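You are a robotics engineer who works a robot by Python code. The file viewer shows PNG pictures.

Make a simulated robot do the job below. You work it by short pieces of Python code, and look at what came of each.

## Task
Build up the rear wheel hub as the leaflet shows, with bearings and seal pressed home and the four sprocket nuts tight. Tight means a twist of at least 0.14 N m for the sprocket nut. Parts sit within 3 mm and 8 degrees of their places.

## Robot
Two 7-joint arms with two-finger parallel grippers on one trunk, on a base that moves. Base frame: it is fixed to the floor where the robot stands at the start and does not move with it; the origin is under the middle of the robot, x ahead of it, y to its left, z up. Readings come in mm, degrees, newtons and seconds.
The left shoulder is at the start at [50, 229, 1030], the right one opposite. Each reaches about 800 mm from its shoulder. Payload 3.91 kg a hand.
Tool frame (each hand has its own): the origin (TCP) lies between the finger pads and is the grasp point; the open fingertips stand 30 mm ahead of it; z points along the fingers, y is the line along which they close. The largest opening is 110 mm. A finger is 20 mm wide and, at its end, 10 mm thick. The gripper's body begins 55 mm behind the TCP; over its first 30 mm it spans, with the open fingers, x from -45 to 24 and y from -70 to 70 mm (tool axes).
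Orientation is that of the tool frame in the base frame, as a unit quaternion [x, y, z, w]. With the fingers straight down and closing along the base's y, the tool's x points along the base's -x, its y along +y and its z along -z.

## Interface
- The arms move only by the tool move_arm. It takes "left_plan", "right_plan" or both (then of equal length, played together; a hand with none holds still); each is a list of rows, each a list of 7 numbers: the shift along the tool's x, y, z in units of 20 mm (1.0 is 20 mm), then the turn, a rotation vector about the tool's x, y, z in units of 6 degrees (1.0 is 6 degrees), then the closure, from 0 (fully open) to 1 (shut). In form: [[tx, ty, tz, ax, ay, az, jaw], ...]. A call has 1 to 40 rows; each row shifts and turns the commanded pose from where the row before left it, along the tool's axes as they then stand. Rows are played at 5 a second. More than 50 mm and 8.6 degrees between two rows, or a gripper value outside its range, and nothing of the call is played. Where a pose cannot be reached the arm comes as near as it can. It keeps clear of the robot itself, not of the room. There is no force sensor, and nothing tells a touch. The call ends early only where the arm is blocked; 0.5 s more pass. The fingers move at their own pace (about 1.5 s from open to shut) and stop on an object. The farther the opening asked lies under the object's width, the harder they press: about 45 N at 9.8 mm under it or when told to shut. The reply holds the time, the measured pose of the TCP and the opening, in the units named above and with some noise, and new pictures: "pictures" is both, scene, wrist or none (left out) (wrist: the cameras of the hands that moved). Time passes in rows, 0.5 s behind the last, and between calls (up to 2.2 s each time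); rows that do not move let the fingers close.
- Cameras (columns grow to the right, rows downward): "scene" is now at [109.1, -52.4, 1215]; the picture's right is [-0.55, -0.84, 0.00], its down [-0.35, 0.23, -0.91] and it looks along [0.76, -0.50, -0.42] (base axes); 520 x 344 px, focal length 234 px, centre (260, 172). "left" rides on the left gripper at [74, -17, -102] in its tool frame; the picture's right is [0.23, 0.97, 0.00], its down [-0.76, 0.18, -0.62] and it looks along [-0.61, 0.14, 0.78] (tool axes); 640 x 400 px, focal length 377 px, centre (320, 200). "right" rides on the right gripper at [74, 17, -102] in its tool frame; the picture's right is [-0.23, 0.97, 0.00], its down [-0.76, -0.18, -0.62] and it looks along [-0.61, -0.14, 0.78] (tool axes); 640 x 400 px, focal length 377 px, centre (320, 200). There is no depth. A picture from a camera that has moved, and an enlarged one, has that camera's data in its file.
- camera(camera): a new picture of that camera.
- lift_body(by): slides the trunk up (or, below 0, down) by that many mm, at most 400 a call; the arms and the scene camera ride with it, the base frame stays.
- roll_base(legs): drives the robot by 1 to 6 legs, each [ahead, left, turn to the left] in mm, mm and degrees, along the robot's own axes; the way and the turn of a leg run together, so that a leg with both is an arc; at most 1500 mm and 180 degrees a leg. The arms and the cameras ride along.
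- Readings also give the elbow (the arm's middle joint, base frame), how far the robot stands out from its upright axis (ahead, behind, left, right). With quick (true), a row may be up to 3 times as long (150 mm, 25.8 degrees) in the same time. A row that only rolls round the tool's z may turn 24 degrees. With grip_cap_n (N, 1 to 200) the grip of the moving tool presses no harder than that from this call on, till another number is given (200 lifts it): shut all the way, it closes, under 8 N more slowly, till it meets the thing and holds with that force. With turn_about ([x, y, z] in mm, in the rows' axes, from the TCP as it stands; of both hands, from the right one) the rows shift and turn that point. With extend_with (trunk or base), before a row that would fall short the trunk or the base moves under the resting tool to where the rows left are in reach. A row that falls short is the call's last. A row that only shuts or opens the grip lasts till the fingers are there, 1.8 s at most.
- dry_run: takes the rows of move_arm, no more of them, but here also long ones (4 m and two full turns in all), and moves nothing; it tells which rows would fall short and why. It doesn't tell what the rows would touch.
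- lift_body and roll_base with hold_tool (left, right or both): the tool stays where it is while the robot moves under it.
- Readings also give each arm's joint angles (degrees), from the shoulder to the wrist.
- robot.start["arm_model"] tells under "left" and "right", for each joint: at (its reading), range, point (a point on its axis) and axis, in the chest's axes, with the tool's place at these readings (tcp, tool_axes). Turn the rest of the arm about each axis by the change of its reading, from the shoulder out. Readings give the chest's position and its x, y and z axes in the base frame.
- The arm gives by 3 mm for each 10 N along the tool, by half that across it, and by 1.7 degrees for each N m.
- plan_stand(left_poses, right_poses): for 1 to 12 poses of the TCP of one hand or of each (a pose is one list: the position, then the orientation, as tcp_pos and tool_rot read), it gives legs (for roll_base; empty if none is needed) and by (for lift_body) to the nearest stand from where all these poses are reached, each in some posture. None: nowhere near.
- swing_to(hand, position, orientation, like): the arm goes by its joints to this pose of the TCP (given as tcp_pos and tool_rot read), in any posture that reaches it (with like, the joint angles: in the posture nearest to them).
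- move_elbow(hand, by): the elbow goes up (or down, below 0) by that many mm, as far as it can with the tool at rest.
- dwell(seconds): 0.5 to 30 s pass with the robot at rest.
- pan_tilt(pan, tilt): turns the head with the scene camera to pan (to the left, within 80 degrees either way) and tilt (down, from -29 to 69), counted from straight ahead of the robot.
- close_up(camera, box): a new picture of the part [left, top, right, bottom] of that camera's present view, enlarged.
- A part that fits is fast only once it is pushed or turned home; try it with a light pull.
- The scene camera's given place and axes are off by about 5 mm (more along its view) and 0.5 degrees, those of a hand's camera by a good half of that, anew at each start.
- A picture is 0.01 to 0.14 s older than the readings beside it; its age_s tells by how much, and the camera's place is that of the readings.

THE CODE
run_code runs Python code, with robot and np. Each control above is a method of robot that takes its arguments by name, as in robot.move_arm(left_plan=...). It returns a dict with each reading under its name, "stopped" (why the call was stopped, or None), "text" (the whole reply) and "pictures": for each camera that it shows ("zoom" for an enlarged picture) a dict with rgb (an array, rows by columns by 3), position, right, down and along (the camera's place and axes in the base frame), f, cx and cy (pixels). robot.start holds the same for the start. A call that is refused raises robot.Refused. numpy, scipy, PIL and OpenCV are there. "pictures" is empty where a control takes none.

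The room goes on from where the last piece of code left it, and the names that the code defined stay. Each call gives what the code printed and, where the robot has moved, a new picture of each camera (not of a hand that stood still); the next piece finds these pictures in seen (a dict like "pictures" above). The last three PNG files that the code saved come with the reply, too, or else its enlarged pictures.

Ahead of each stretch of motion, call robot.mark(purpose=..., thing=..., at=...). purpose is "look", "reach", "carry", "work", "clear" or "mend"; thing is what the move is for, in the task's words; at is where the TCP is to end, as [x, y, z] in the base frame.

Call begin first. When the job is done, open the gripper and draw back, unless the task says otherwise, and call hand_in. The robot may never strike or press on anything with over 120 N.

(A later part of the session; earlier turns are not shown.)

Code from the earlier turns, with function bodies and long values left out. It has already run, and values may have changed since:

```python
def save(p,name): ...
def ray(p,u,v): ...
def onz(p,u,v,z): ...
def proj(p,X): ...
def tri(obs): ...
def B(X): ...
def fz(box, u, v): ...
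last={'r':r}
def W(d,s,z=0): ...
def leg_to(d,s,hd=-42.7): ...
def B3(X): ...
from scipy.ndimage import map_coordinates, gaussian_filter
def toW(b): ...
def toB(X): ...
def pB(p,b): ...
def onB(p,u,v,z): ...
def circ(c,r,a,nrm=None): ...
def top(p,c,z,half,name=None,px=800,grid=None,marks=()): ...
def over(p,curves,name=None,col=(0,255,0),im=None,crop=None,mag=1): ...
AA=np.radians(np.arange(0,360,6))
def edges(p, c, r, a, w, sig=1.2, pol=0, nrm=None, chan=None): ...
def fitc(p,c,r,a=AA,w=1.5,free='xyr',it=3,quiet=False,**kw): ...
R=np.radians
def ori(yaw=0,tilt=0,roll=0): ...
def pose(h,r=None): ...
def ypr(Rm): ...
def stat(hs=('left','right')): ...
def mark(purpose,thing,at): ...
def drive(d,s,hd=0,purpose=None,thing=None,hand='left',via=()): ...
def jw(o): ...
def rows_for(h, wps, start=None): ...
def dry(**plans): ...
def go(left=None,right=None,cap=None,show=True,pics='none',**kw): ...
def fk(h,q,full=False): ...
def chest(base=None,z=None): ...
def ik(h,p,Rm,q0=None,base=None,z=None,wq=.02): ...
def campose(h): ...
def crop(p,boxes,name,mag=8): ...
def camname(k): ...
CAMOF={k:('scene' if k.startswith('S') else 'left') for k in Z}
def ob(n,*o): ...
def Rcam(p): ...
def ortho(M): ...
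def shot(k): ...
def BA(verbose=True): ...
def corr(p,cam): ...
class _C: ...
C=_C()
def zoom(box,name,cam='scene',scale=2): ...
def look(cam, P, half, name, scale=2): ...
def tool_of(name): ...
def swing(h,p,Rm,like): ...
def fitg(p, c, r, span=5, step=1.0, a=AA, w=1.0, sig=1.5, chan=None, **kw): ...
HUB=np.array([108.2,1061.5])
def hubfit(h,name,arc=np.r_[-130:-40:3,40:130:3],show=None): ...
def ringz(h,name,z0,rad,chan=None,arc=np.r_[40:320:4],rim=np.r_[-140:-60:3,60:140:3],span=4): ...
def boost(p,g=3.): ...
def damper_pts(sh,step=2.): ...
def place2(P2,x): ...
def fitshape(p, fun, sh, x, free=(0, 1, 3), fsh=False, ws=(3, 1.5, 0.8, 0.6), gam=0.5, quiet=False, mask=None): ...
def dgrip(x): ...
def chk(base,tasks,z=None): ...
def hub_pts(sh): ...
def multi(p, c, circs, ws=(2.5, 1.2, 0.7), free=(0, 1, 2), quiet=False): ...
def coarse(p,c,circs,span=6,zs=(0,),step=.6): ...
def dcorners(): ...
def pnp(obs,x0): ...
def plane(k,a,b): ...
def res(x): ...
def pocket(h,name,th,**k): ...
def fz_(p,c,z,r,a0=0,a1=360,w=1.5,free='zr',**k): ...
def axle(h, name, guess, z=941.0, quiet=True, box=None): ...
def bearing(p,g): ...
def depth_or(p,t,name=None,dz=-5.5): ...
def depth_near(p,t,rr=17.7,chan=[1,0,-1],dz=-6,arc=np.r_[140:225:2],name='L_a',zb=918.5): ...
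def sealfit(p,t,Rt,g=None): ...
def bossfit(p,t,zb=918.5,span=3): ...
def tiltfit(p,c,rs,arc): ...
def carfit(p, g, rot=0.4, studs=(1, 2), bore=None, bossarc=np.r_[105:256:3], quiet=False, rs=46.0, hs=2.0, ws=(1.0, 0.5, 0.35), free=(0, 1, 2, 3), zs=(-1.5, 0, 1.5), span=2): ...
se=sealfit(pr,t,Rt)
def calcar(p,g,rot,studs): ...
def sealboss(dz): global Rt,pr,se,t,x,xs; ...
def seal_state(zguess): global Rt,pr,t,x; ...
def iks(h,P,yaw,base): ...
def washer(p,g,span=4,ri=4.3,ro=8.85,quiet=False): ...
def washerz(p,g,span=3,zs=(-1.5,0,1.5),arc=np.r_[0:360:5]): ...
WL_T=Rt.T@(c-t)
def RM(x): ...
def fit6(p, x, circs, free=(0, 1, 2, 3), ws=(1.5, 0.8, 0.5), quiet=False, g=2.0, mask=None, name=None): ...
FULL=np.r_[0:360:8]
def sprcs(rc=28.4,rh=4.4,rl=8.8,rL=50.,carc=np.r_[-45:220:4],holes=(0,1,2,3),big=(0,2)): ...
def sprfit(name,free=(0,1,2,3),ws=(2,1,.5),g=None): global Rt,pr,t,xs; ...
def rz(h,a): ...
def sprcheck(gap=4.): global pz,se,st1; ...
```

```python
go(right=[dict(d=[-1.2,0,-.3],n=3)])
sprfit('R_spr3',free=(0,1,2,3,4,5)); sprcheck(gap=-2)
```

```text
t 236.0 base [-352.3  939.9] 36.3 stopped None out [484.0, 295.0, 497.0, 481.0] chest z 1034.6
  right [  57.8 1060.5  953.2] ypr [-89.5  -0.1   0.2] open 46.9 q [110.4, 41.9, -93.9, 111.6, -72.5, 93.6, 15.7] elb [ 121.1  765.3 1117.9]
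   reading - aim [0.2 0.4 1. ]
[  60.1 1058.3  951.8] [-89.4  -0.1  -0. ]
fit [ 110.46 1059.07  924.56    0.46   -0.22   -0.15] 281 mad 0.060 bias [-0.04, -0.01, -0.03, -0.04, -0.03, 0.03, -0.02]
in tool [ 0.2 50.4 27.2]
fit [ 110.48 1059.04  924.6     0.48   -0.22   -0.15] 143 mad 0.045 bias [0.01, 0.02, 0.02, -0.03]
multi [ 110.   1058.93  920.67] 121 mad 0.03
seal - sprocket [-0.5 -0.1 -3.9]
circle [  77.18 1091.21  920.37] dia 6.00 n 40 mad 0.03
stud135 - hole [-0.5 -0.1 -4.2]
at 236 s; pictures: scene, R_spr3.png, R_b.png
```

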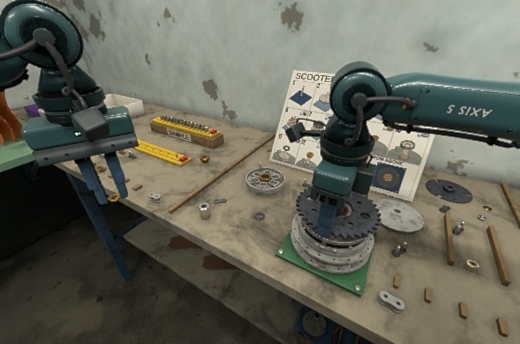

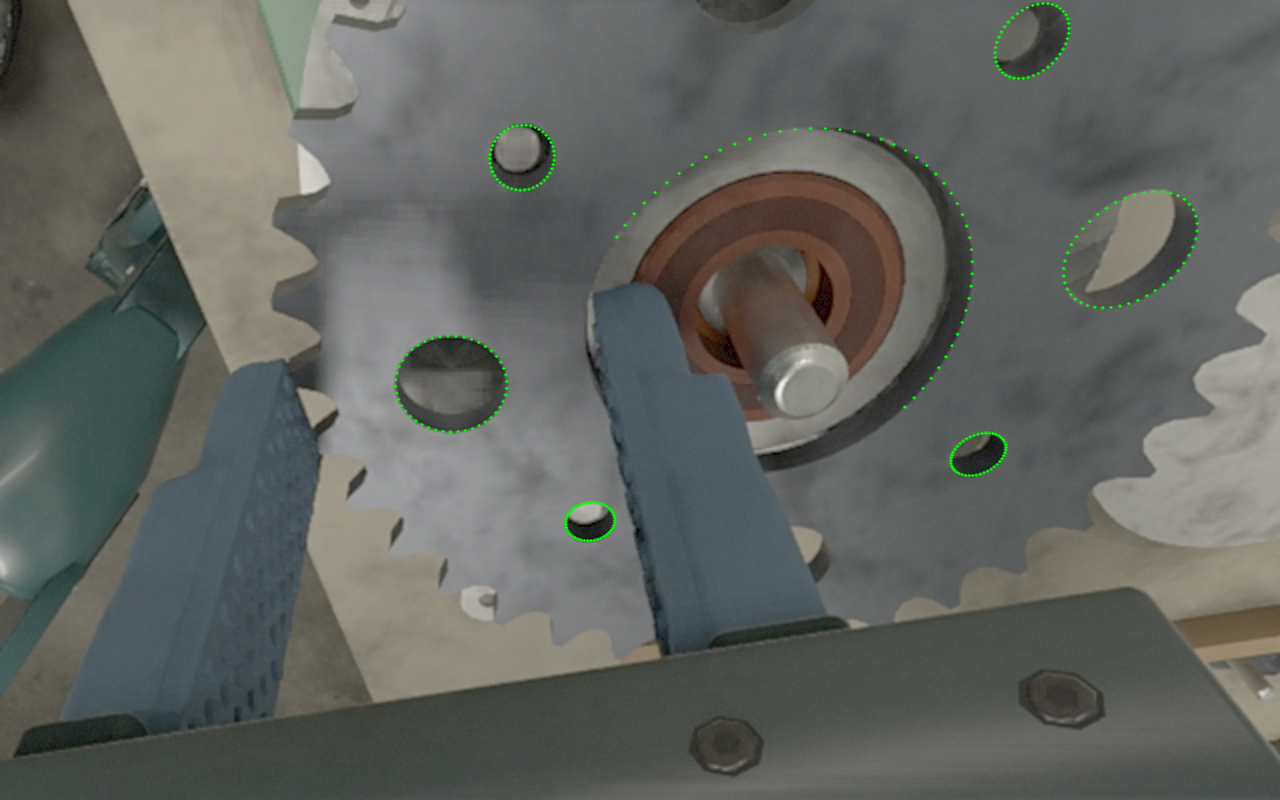

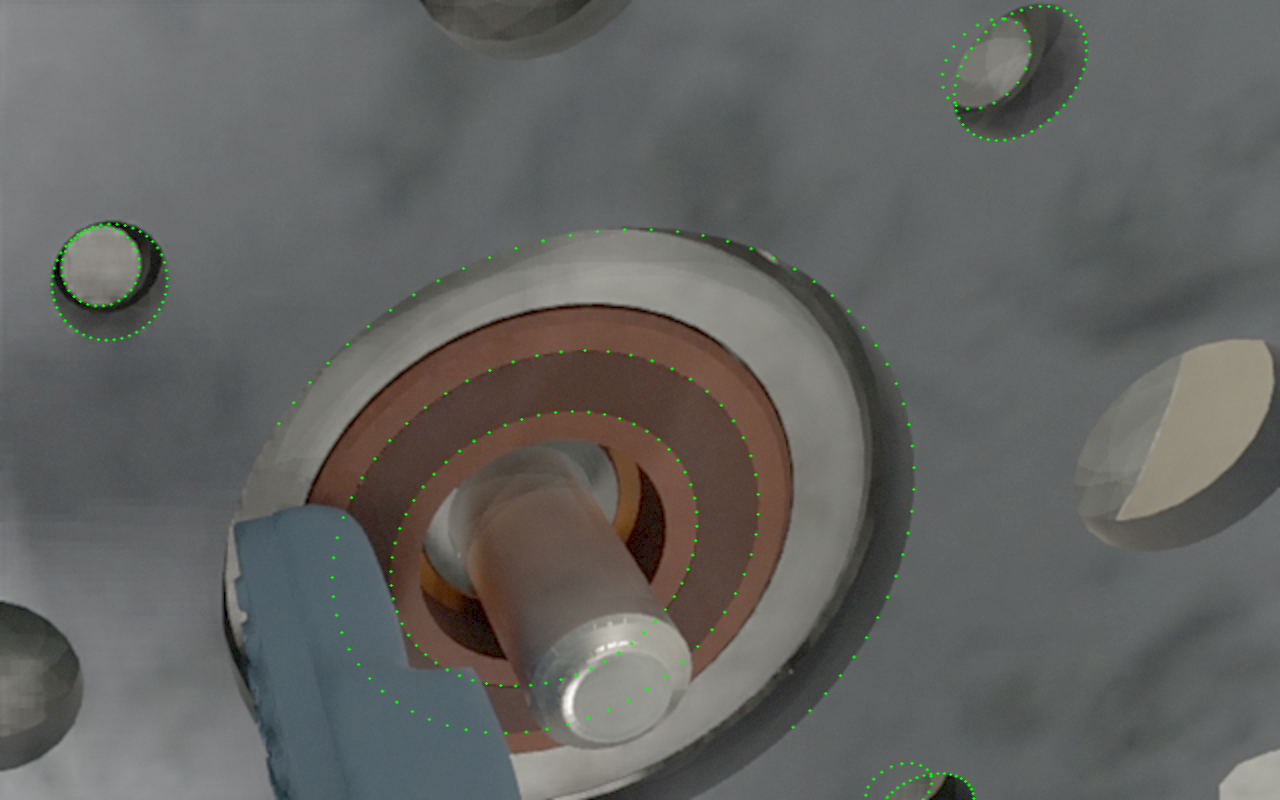

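```python
go(right=[dict(o=54,n=2),dict(n=1)])
pr=zoom([140,0,640,312],'R_spr3','right'); t,Rt=tool_of('R_spr3')
ps=look('scene',[HUB[0],HUB[1],905],65,'S_a')
```

```text
t 237.7 base [-352.3  939.9] 36.3 stopped None out [483.0, 295.0, 497.0, 481.0] chest z 1034.6
  right [  56.5 1059.9  952.1] ypr [-89.5  -0.1   0.2] open 54.2 q [110.3, 42.0, -93.9, 111.8, -72.5, 93.5, 15.8] elb [ 121.1  765.3 1117.9]
   reading - aim [-1.1 -0.3 -0.1]
at 238 s; pictures: scene, right, R_spr3.png, S_a.png
```

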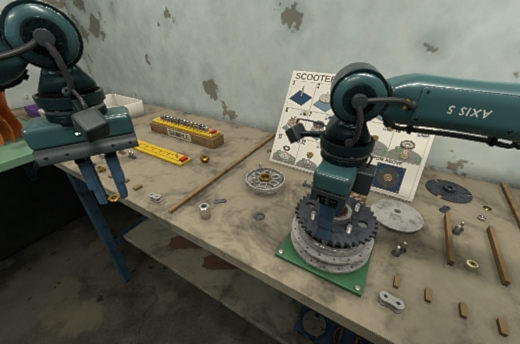

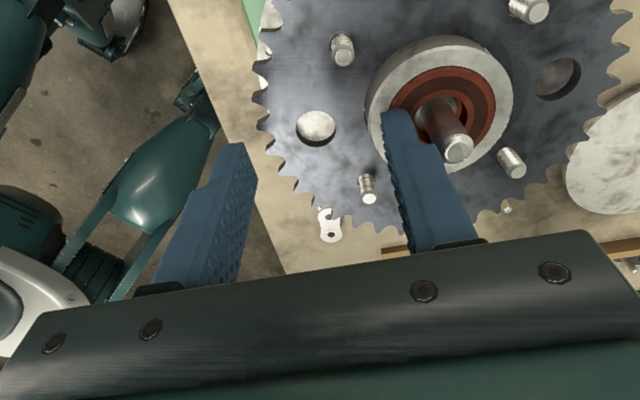

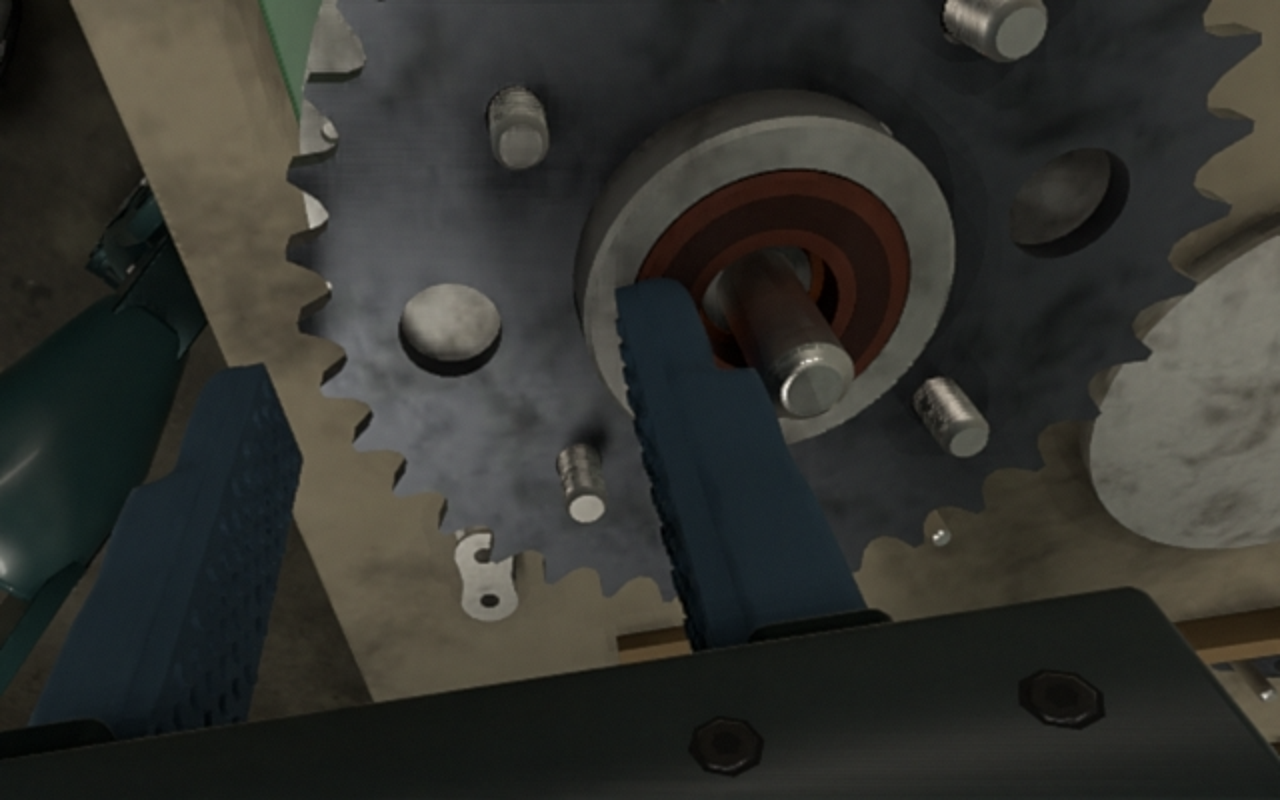

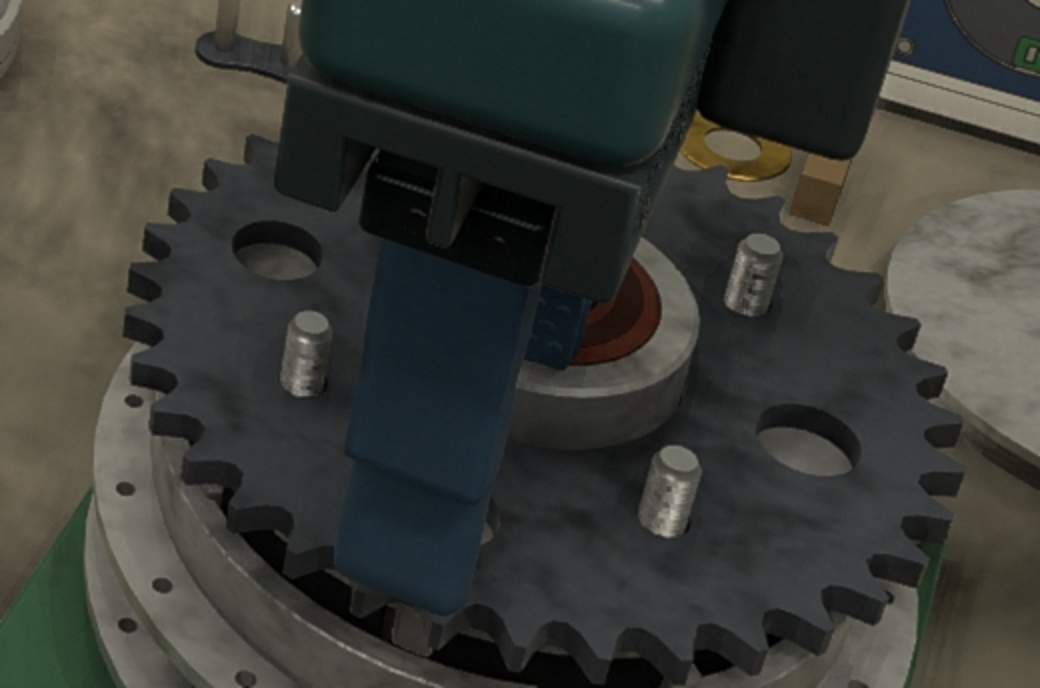

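```python
cs=[((0,0,0),12.95,np.r_[-20:140:4]),((0,0,0),18,np.r_[-20:140:4])]+[((46*np.cos(R(45+90*k)),46*np.sin(R(45+90*k)),-.3),2.98,FULL) for k in range(4)]
xc,cv=fit6(pr,[se[0]+.5,se[1],se[2],.25],cs,ws=(1.5,.8,.4))
x2,cv2_=fit6(pr,[xc[0],xc[1],xc[2]-14.3,.25],[((50*np.cos(R(90*k)),50*np.sin(R(90*k)),0),8.8,FULL) for k in (0,2)],free=(0,1,2,3),ws=(1.5,.8,.4))
print('sprocket top below seal top',xc[2]-x2[2],x2[:2]-xc[:2]); over(pr,cv+cv2_,'o1')
STUD=[np.array([108.2+46*np.cos(R(45.25+90*k)),1060.7+46*np.sin(R(45.25+90*k)),920.]) for k in range(4)]
b0=tuple(toB([*last['r']['robot x, y, heading'][:2],0])[:2])+(last['r']['robot x, y, heading'][2]+42.7,); print(b0)
for k,y in ((2,45),(1,135)): print(k,iks('left',[*STUD[k][:2],945],y,b0))
for b in (b0,(-338,935,45)): print(iks('right',[426,752,850],-45,b),iks('right',[*STUD[3][:2],945],-45,b))
```

```text
fit [ 108.26 1059.27  922.54    0.2     0.      0.  ] 243 mad 0.057 bias [0.05, -0.03, 0.03, 0.0, 0.09, 0.08]
fit [ 108.18 1059.22  908.13    0.31    0.      0.  ] 81 mad 0.052 bias [0.03, 0.05]
sprocket top below seal top 14.409078137802567 [-0.1 -0.1]
(np.float64(-352.25392598664223), np.float64(939.8661313599969), 36.300000000000004)
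2 (array([110.1, -19.3, -94.4,  59.9, -68. ,  90.1, -92.8]), np.float64(0.011526513426520633), np.float64(538.2963842864274))
1 (array([109.5, -10.4, -96. ,  64.6, -68.6,  89.8,  -7.3]), np.float64(0.008316733916296191), np.float64(526.5979605234792))
(array([  93.5,   52.1,  -98. ,   26. ,  -84.4,   89.7, -125. ]), np.float64(0.015270873808955303), np.float64(603.284762290877)) (array([107. ,  48.9, -92.9, 102.4, -77. ,  97.2, -44.7]), np.float64(0.011019307978119246), np.float64(399.8715823673656))
(array([  97.6,   75.2,  -99.1,   50.1,  -87.4,   89.9, -115.2]), np.float64(0.00794293778948032), np.float64(569.5195345518405)) (array([108.3,  61.7, -92.2, 112.5, -76.5,  99.5, -38.3]), np.float64(0.012858836101695019), np.float64(357.2688218607978))
at 238 s; pictures: o1.png
```

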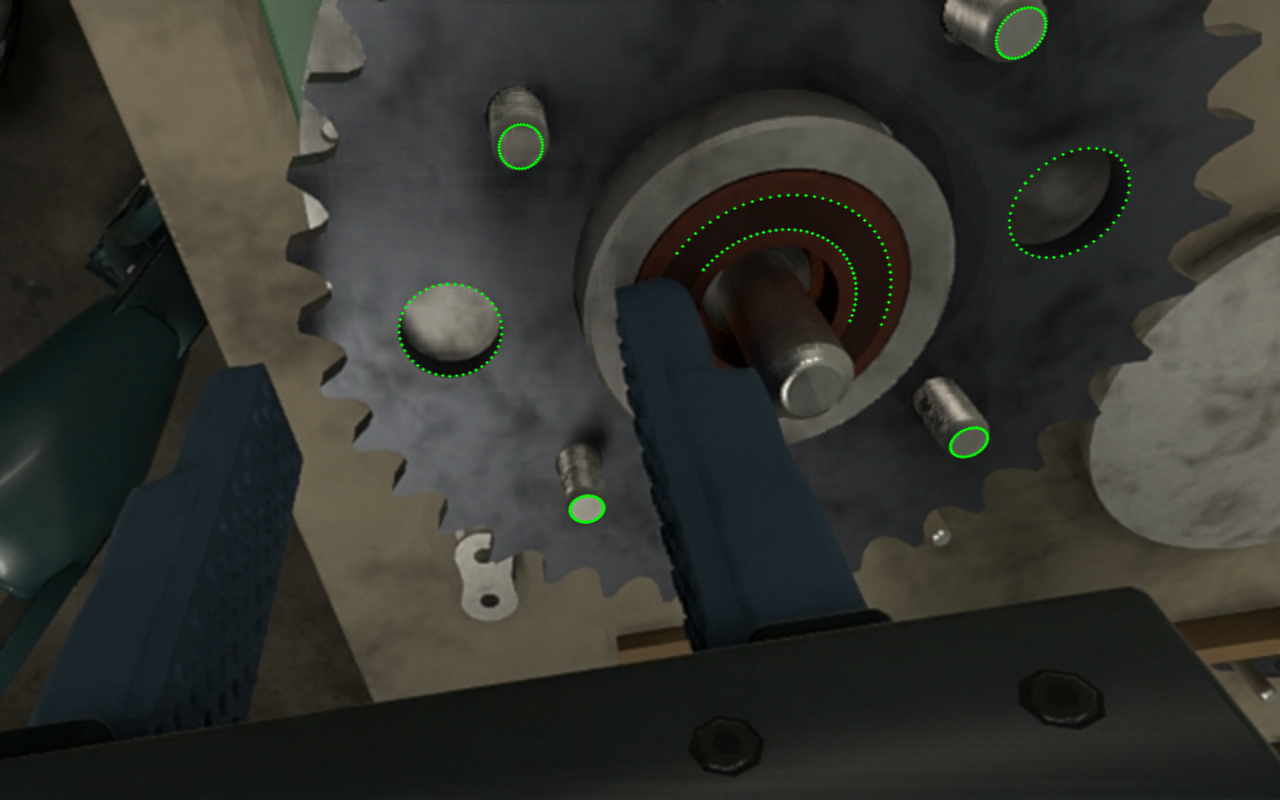

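```python
mark('carry','washer',[*STUD[1][:2],938])
Rw=[dict(d=[-2,0,10],n=1),dict(d=[0,0,42],n=1),dict(p=[110,960,1012],R=ori(-70),n=3),dict(p=[230,790,1012],R=ori(-53),o=28,n=5)]
Lw=[dict(p=[-110,1345,1012],R=ori(70),n=2),dict(p=[60,1115,995],R=ori(130),n=8),dict(p=[STUD[1][0],STUD[1][1],975],R=ori(135),n=1),dict(p=[STUD[1][0],STUD[1][1],959],n=1),dict(n=1)]
dry(left=Lw,right=Rw); go(left=Lw,right=Rw)
pl=zoom([265,95,371,161],'L_a','left'); t,Rt=tool_of('L_a'); print(t,ypr(Rt))
```

```text
13 rows: every row is in reach
t 240.5 base [-352.3  939.9] 36.3 stopped None out [493.0, 295.0, 295.0, 586.0] chest z 1038.1
  left [  74.5 1091.2  958.8] ypr [135.    0.2  -0. ] open 17.3 q [111.6, -11.2, -97.7, 63.7, -65.8, 89.2, -8.2] elb [-175.4 1257.7 1144.4]
  right [ 229.1  790.5 1010.9] ypr [-52.9  -0.    0. ] open 27.8 q [113.4, 79.9, -86.6, 95.9, -82.5, 115.8, -72.8] elb [  58.3  581.8 1068.6]
   reading - aim [-1.1 -1.9 -0.2]
   reading - aim [-0.9  0.5 -1.1]
[  72.4 1090.3  957. ] [135.    0.   -0.1]
at 241 s; pictures: scene, right, left, L_a.png
```

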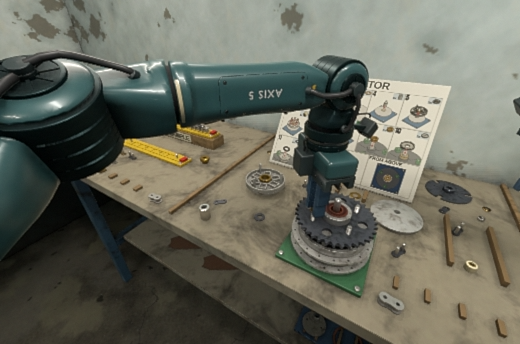

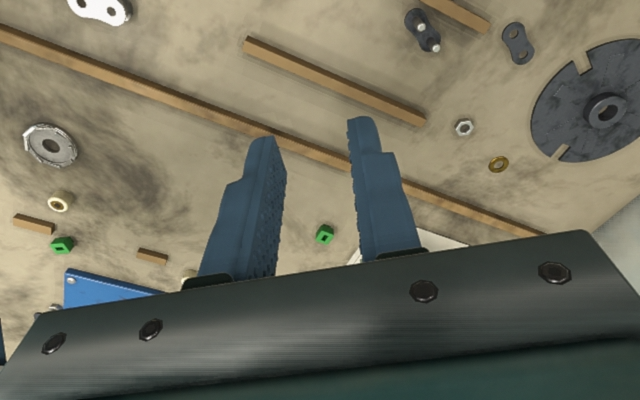

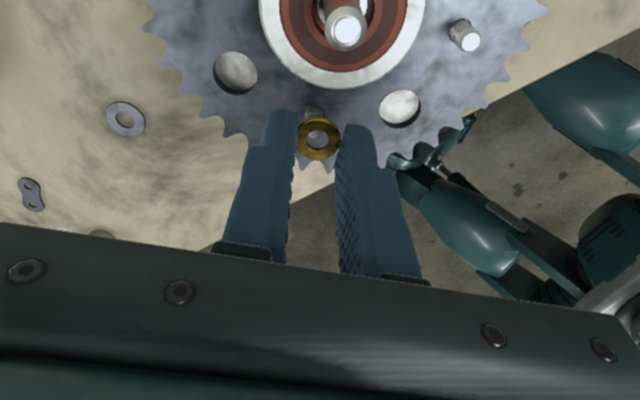

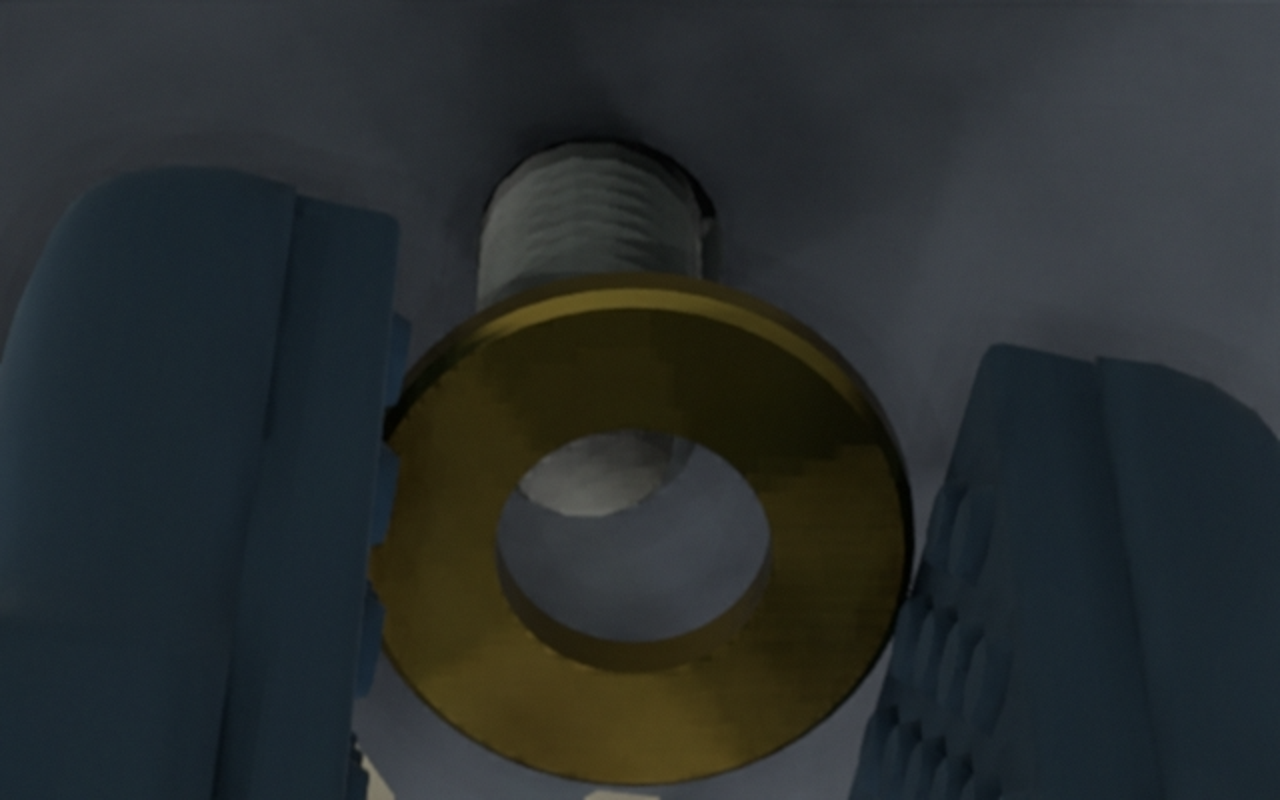

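```python
def hidden(o,P,t,Rt,op,x=None,held=None):
    # which of the points P are hidden from the camera at o
    u=np.linspace(.02,.995,140)[None,:,None]; Q=o+(P[:,None]-o)*u; L=(Q-t)@Rt; ay=abs(L[...,1]); hid=np.zeros(len(P),bool)
    hid|=((abs(L[...,0])<11.5)&(ay>op/2-1.5)&(ay<op/2+11.5)&(L[...,2]<32)&(L[...,2]>-60)).any(1)
    hid|=((abs(L[...,0])<13)&(ay>op/2-1.5)&(ay<op/2+19)&(L[...,2]<8)&(L[...,2]>-60)).any(1)
    hid|=((L[...,0]>-46)&(L[...,0]<26)&(ay<72)&(L[...,2]<-52)&(L[...,2]>-120)).any(1)
    if held is not None:
        c,ro,th=held; rr=np.linalg.norm(L[...,:2]-c[:2],axis=-1); hid|=((rr<ro+1)&(L[...,2]>c[2]-1)&(L[...,2]<c[2]+th+1)).any(1)
    if x is not None:
        u=np.linspace(.6,.99,160)[None,:,None]; Q=o+(P[:,None]-o)*u; rr=np.linalg.norm(Q[...,:2]-x[:2],axis=-1)
        hid|=((rr<7)&(Q[...,2]<x[2]+23.5)).any(1); hid|=((rr<28.5)&(Q[...,2]<x[2]-2)).any(1)
    return hid
BARE=[0,1,2,3]
def asmfit(name,g=None,held=None,op=None,show=None,span=3,quiet=False):
    p=C[name]; h=CAMOF[name]; t,Rt=tool_of(name); o=toB(p['position']); Hh,Ww=p['rgb'].shape[:2]
    op=last['r'][h+'_opening'] if op is None else op
    x=np.array([108.2,1060.5,920.5,.25] if g is None else g,float); A=np.r_[0:360:4]
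    allc=[((0,0,0),12.95,A),((0,0,0),18.,A),((0,0,-1.3),26.9,A)]+[((46*np.cos(R(45+90*k)),46*np.sin(R(45+90*k)),-.3),2.98,FULL) for k in BARE]+[((50*np.cos(R(90*k)),50*np.sin(R(90*k)),-14.4),8.8,np.r_[0:360:6]) for k in range(4)]
    def vis(x):
        out=[];M=RM(np.r_[x[:4],0,0])
        for c,rr,arc in allc:
            P=circ(x[:3]+M@np.array(c,float),rr,R(arc),M); uv=pB(p,P); ok=(uv.min(1)>12)&(uv[:,0]<Ww-12)&(uv[:,1]<Hh-12)&~hidden(o,P,t,Rt,op,x,held)
            if ok.sum()>8: out.append((c,rr,arc[ok]))
        return out
    cs=vis(x); img=255*(np.asarray(p['rgb'])/255.)**.5; ppm=np.linalg.norm(pB(p,x[:3]+[0,1,0])-pB(p,x[:3])); sm=[gaussian_filter(img[...,i],max(1,ppm*.25)) for i in range(3)]
    gg=np.arange(-span,span+.01,.4); D=np.array([[a,b,z] for a in gg for b in gg for z in (-2,-1,0,1,2)]); sc=np.zeros(len(D)); M=RM(np.r_[x[:4],0,0])
    for c,rr,arc in cs:
        cc=x[:3]+M@np.array(c,float); u1=pB(p,D[:,None]+circ(cc,rr-.4,R(arc[::2]),M));u2=pB(p,D[:,None]+circ(cc,rr+.4,R(arc[::2]),M))
        sc+=np.sqrt(np.sqrt(sum((map_coordinates(q,[u1[...,1],u1[...,0]],order=1,mode='nearest')-map_coordinates(q,[u2[...,1],u2[...,0]],order=1,mode='nearest'))**2 for q in sm))).sum(1)
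    x[:3]+=D[sc.argmax()]
    return fit6(p,x,vis(x),ws=(.7,.45,.35),name=show,quiet=quiet)
def studat(x,k): return x[:3]+[46*np.cos(R(45+90*k+x[3])),46*np.sin(R(45+90*k+x[3])),-.3]
print([k for k in last['r'] if 'open' in k])
pw=zoom([160,0,480,200],'L_b','left')
xa,cv=asmfit('L_b',g=[106,1059.5,920,.25],held=(WL_T,9,1.6),op=17.3,show='L_b')
cs=[(4.39,0,np.r_[0:360:5],None),(8.65,0,np.r_[0:360:5],None)]
w=multi(pl,t+Rt@WL_T,cs,ws=(.4,.25),free=(0,1)); s_=studat(xa,1); print('stud - washer',s_-w)
over(pl,[circ(w,4.39,AA[::2]),circ(s_,2.98,AA[::2]),circ(s_-[0,0,14.1],4,AA[::2])],'L_a')
```

```text
['left_opening', 'right_opening']
fit [ 105.47 1059.49  919.05    0.29    0.      0.  ] 279 mad 0.064 bias [-0.02, -0.01, 0.1, 0.12, 0.07, 0.11]
multi [  72.57 1090.26  927.53] 133 mad 0.06
stud - washer [ 0.2  1.6 -8.8]
at 241 s; pictures: L_b.png, L_a.png
```

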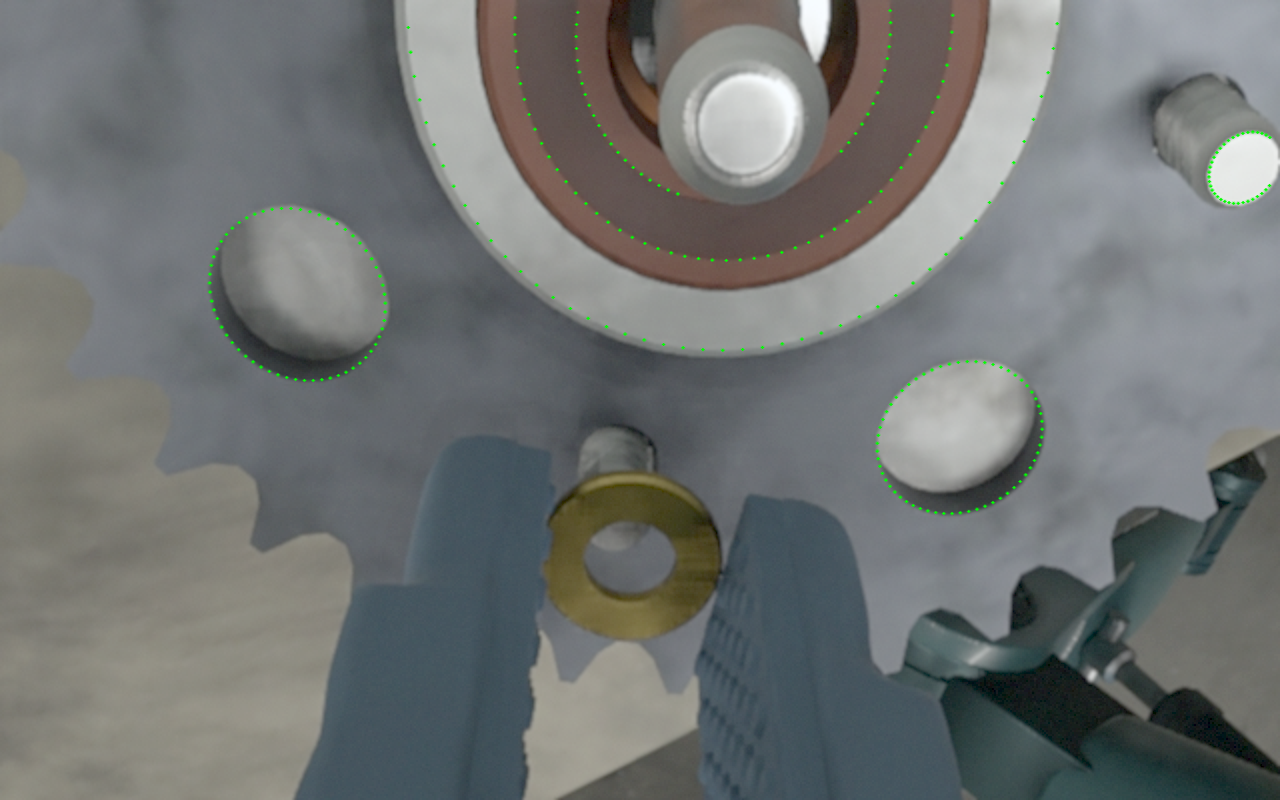

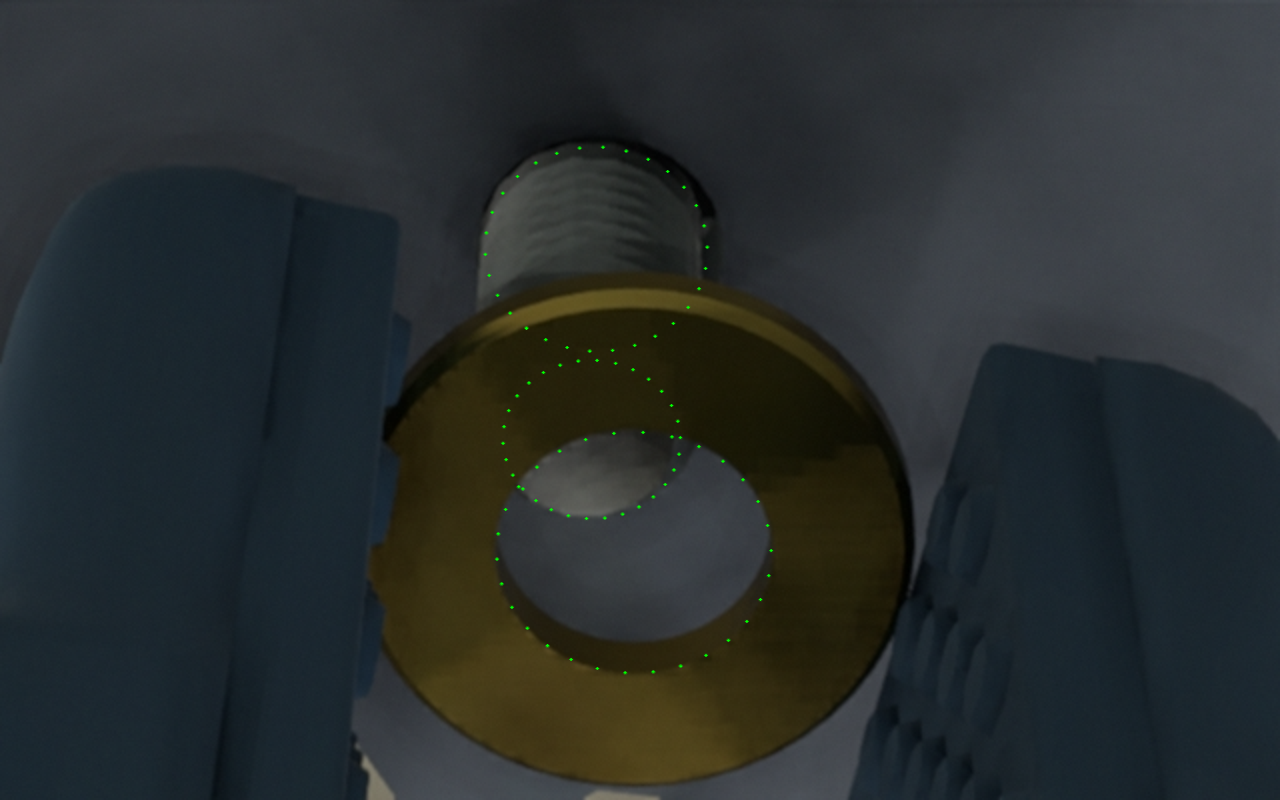

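```python
def wcheck(h,k,WT,g=None,show=True):
    global pw,xa,t,Rt,w,s_
    nm=h[0].upper()+'_b'; pw=zoom([160,0,480,200],nm,h); t,Rt=tool_of(nm)
    g=np.r_[t[:2]-(studat(xa,k)-xa[:3])[:2],xa[2],xa[3]] if g is None else g
    xa,cv=asmfit(nm,g=g,held=(WT,9,1.6),op=17.3)
    nm2=h[0].upper()+'_a'; pz=zoom([265,100,371,166],nm2,h); t2,R2=tool_of(nm2)
    cs=[(4.41,0,np.r_[0:360:5],None),(8.68,0,np.r_[0:360:5],None)]
    w=multi(pz,t2+R2@WT,cs,ws=(.5,.25),free=(0,1),quiet=True); s_=studat(xa,k)+(t2-t); print('stud - washer',np.round(s_-w,2),'washer in tool',np.round(R2.T@(w-t2),2),ypr(R2))
    q=dict(pz); q['rgb']=255*(np.asarray(pz['rgb'])/255.)**.6
    over(q,[circ(w,4.41,AA[::2]),circ(s_,2.98,AA[::2])],nm2)
    if show:
        import os
        try: os.remove(nm+'.png')
        except Exception: pass
    return s_-w
go(left=[dict(d=[.2,1.6,-5.5],n=2)],cap=18)
e=wcheck('left',1,WL_T)
```

```text
t 241.2 base [-352.3  939.9] 36.3 stopped None out [494.0, 295.0, 295.0, 586.0] chest z 1038.1
  left [  75.2 1093.   953.1] ypr [135.    0.1  -0.1] open 16.7 q [111.1, -10.6, -98.1, 64.6, -66.2, 88.5, -8.2] elb [-175.6 1259.6 1144.3]
   reading - aim [-0.5 -1.7 -0.4]
fit [ 105.17 1060.81  920.32    0.53    0.      0.  ] 244 mad 0.060 bias [-0.02, -0.03, 0.06, 0.28, -0.0, 0.1]
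stud - washer [ 0.4 -1.6 -3.8] washer in tool [ 0.2 -0.  29.5] [135.    0.1  -0.1]
at 241 s; pictures: scene, left, L_a.png
```

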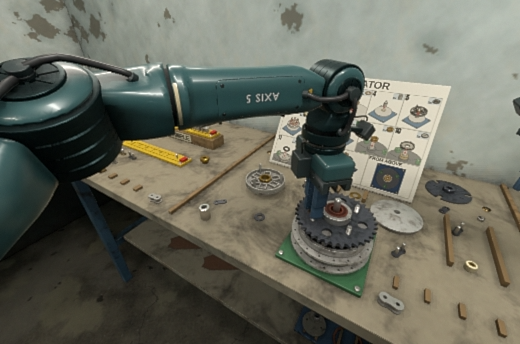

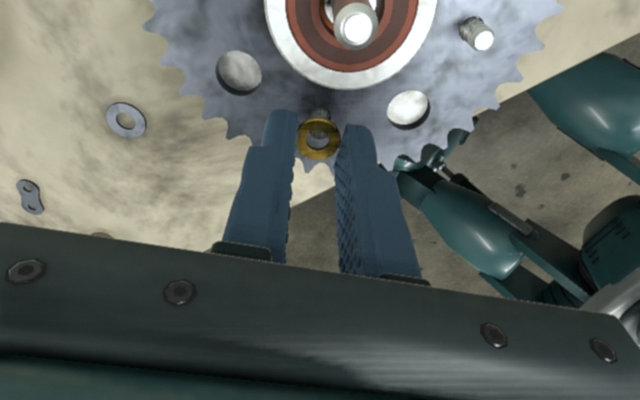

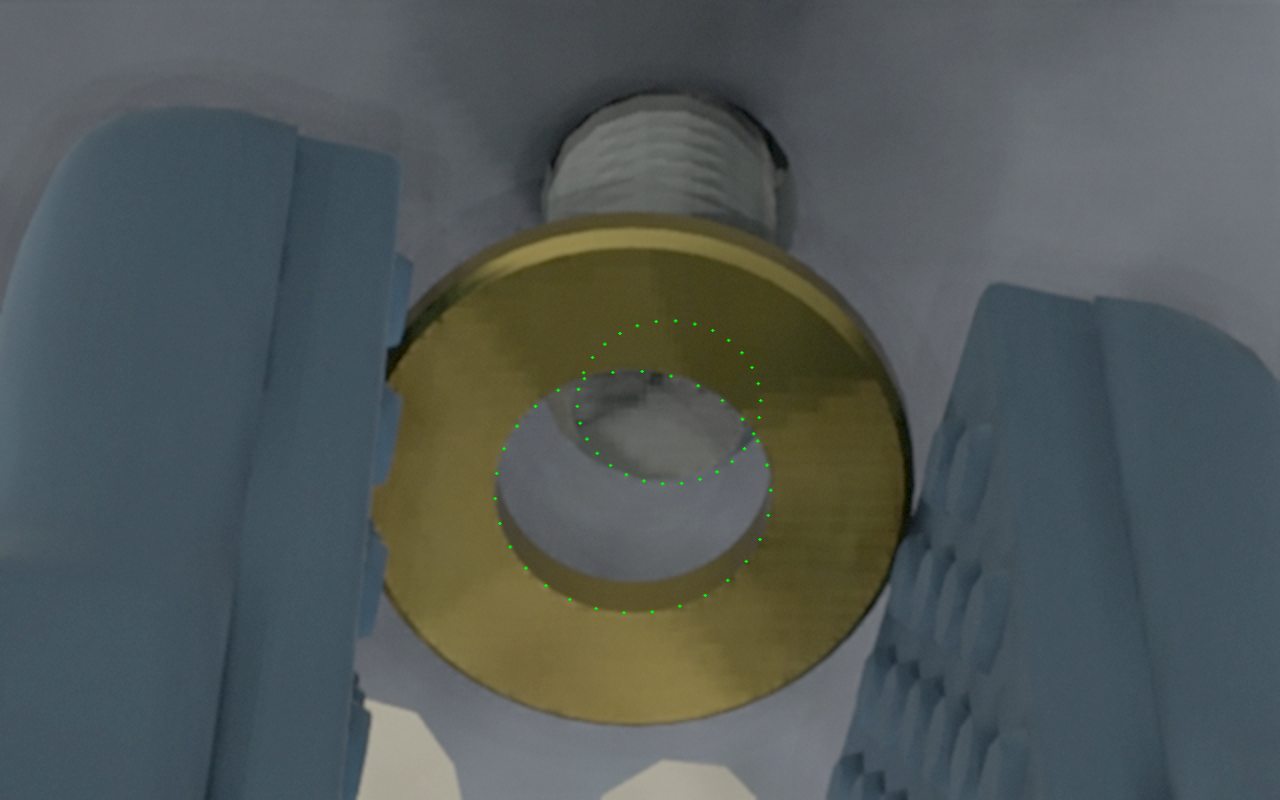

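```python
go(left=[dict(d=[.3,-1.7,-1.2],n=1)])
e=wcheck('left',1,WL_T)
```

```text
t 241.8 base [-352.3  939.9] 36.3 stopped None out [494.0, 295.0, 295.0, 586.0] chest z 1038.1
  left [  76.  1093.1  952.3] ypr [135.    0.1  -0.1] open 16.7 q [111.0, -11.1, -98.1, 64.0, -66.2, 88.6, -8.2] elb [-174.7 1255.9 1143.8]
   reading - aim [0.  0.2 0. ]
fit [ 105.13 1060.03  921.04    0.41    0.      0.  ] 256 mad 0.064 bias [-0.02, -0.03, 0.06, 0.27, -0.04, 0.08]
stud - washer [-0.4  0.2 -1.4] washer in tool [ 0.2 -0.  29.5] [134.9   0.1   0. ]
at 242 s; pictures: scene, L_a.png
```

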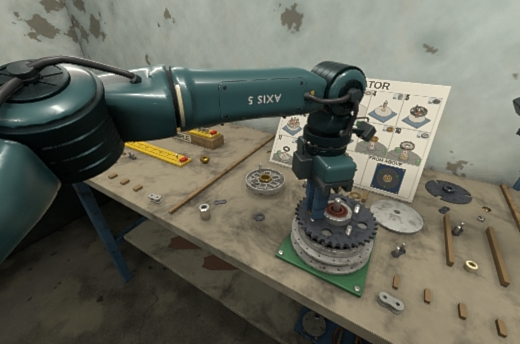

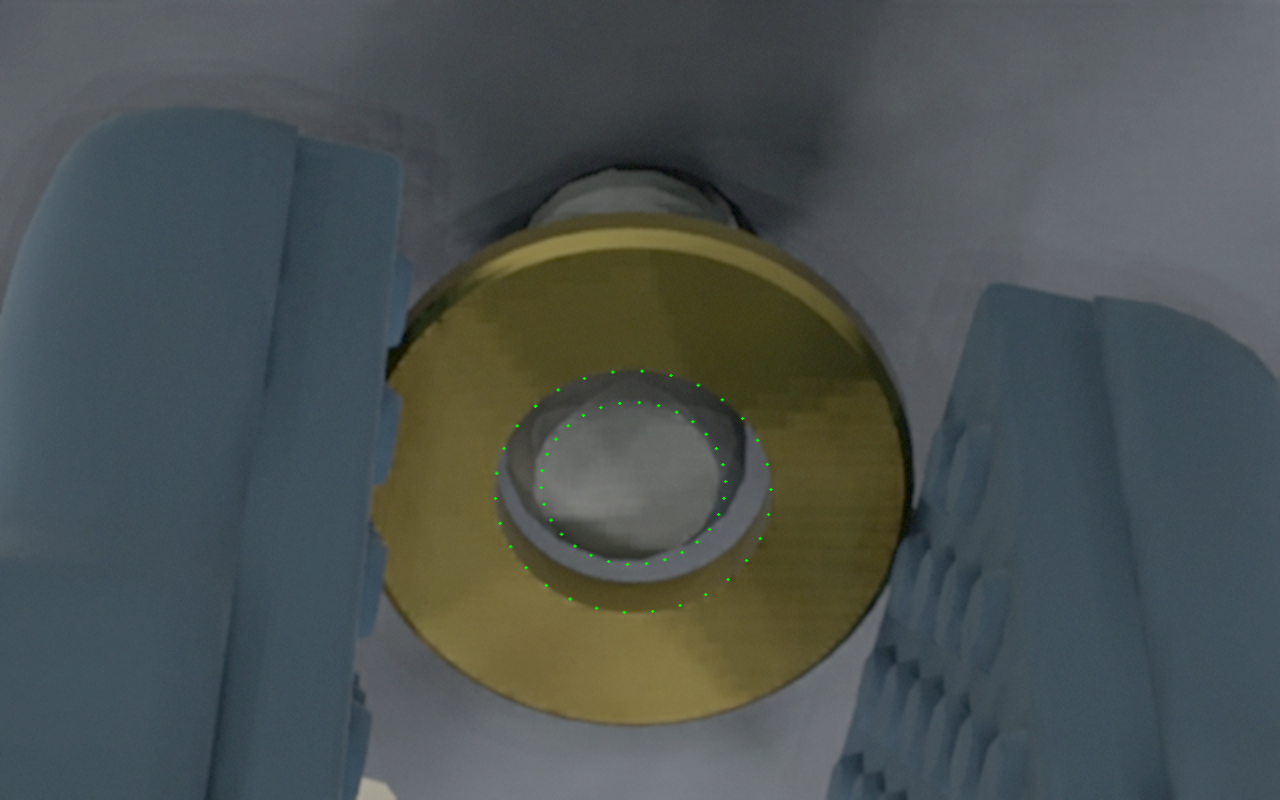

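```python
go(left=[dict(d=[-.1,.25,-4],n=3)])
e=wcheck('left',1,WL_T)
```

```text
t 242.7 base [-352.3  939.9] 36.3 stopped None out [494.0, 295.0, 295.0, 586.0] chest z 1038.1
  left [  74.8 1092.3  948. ] ypr [135.    0.1  -0.1] open 16.7 q [110.7, -10.9, -98.4, 64.5, -66.5, 88.1, -8.0] elb [-177.1 1257.  1142.3]
   reading - aim [-1.1 -1.  -0.3]
fit [ 106.29 1059.19  920.44    0.39    0.      0.  ] 281 mad 0.061 bias [-0.03, -0.03, 0.05, 0.03, -0.02, 0.08]
stud - washer [-0.2 -0.2  1.9] washer in tool [ 0.4 -0.  29.5] [135.    0.1  -0.1]
at 243 s; pictures: scene, left, L_a.png
```

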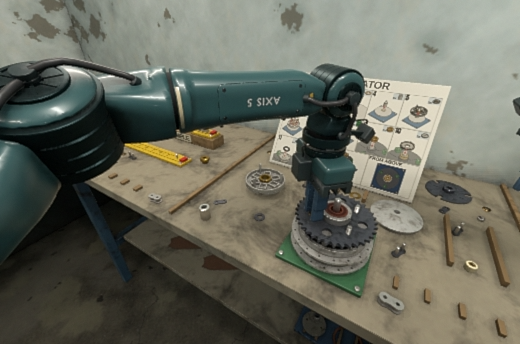

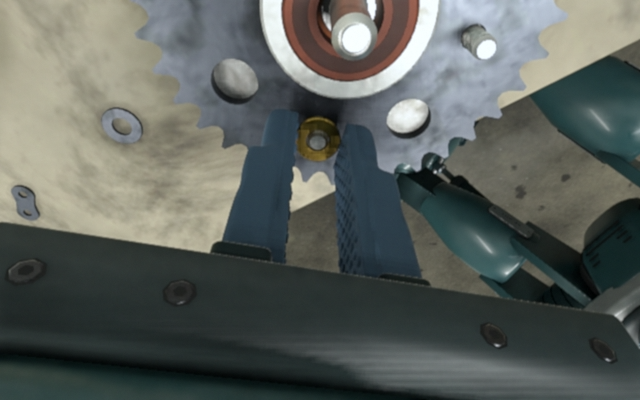

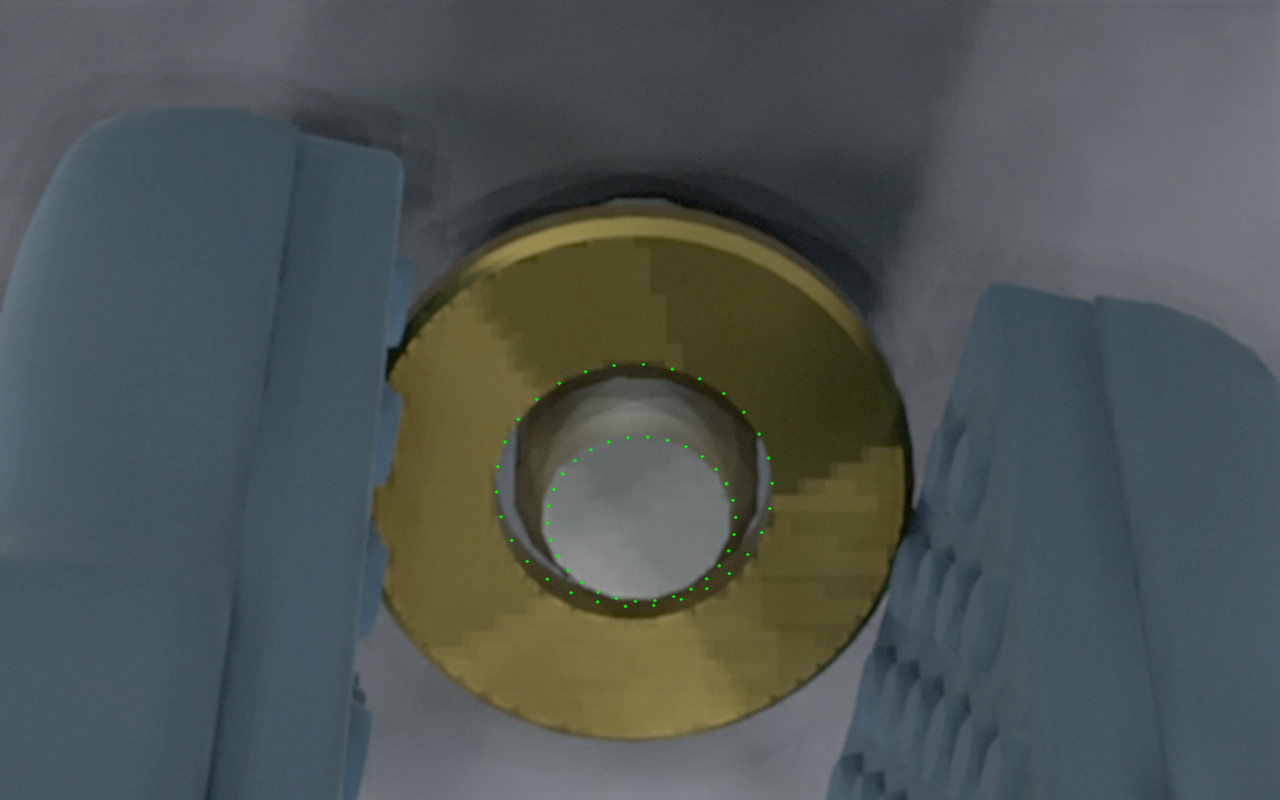

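```python
go(left=[dict(d=[0,0,-2],n=1),dict(o=26,n=2)],show=False)
mark('clear','washer',[40,1230,1012])
go(left=[dict(d=[0,0,18],n=1)])
pl=zoom([250,70,390,157],'L_a','left')
ps=look('scene',[*STUD[1][:2],910],22,'S_a')
```

```text
t 244.3 base [-352.3  939.9] 36.3 stopped None out [494.0, 295.0, 295.0, 586.0] chest z 1038.1
  left [  75.3 1093.1  964.2] ypr [135.    0.1  -0.1] open 26.0 q [112.1, -11.0, -97.2, 63.3, -65.6, 89.9, -8.7] elb [-177.6 1256.  1149.6]
   reading - aim [-0.7 -0.1 -0.1]
at 244 s; pictures: scene, left, L_a.png, S_a.png
```

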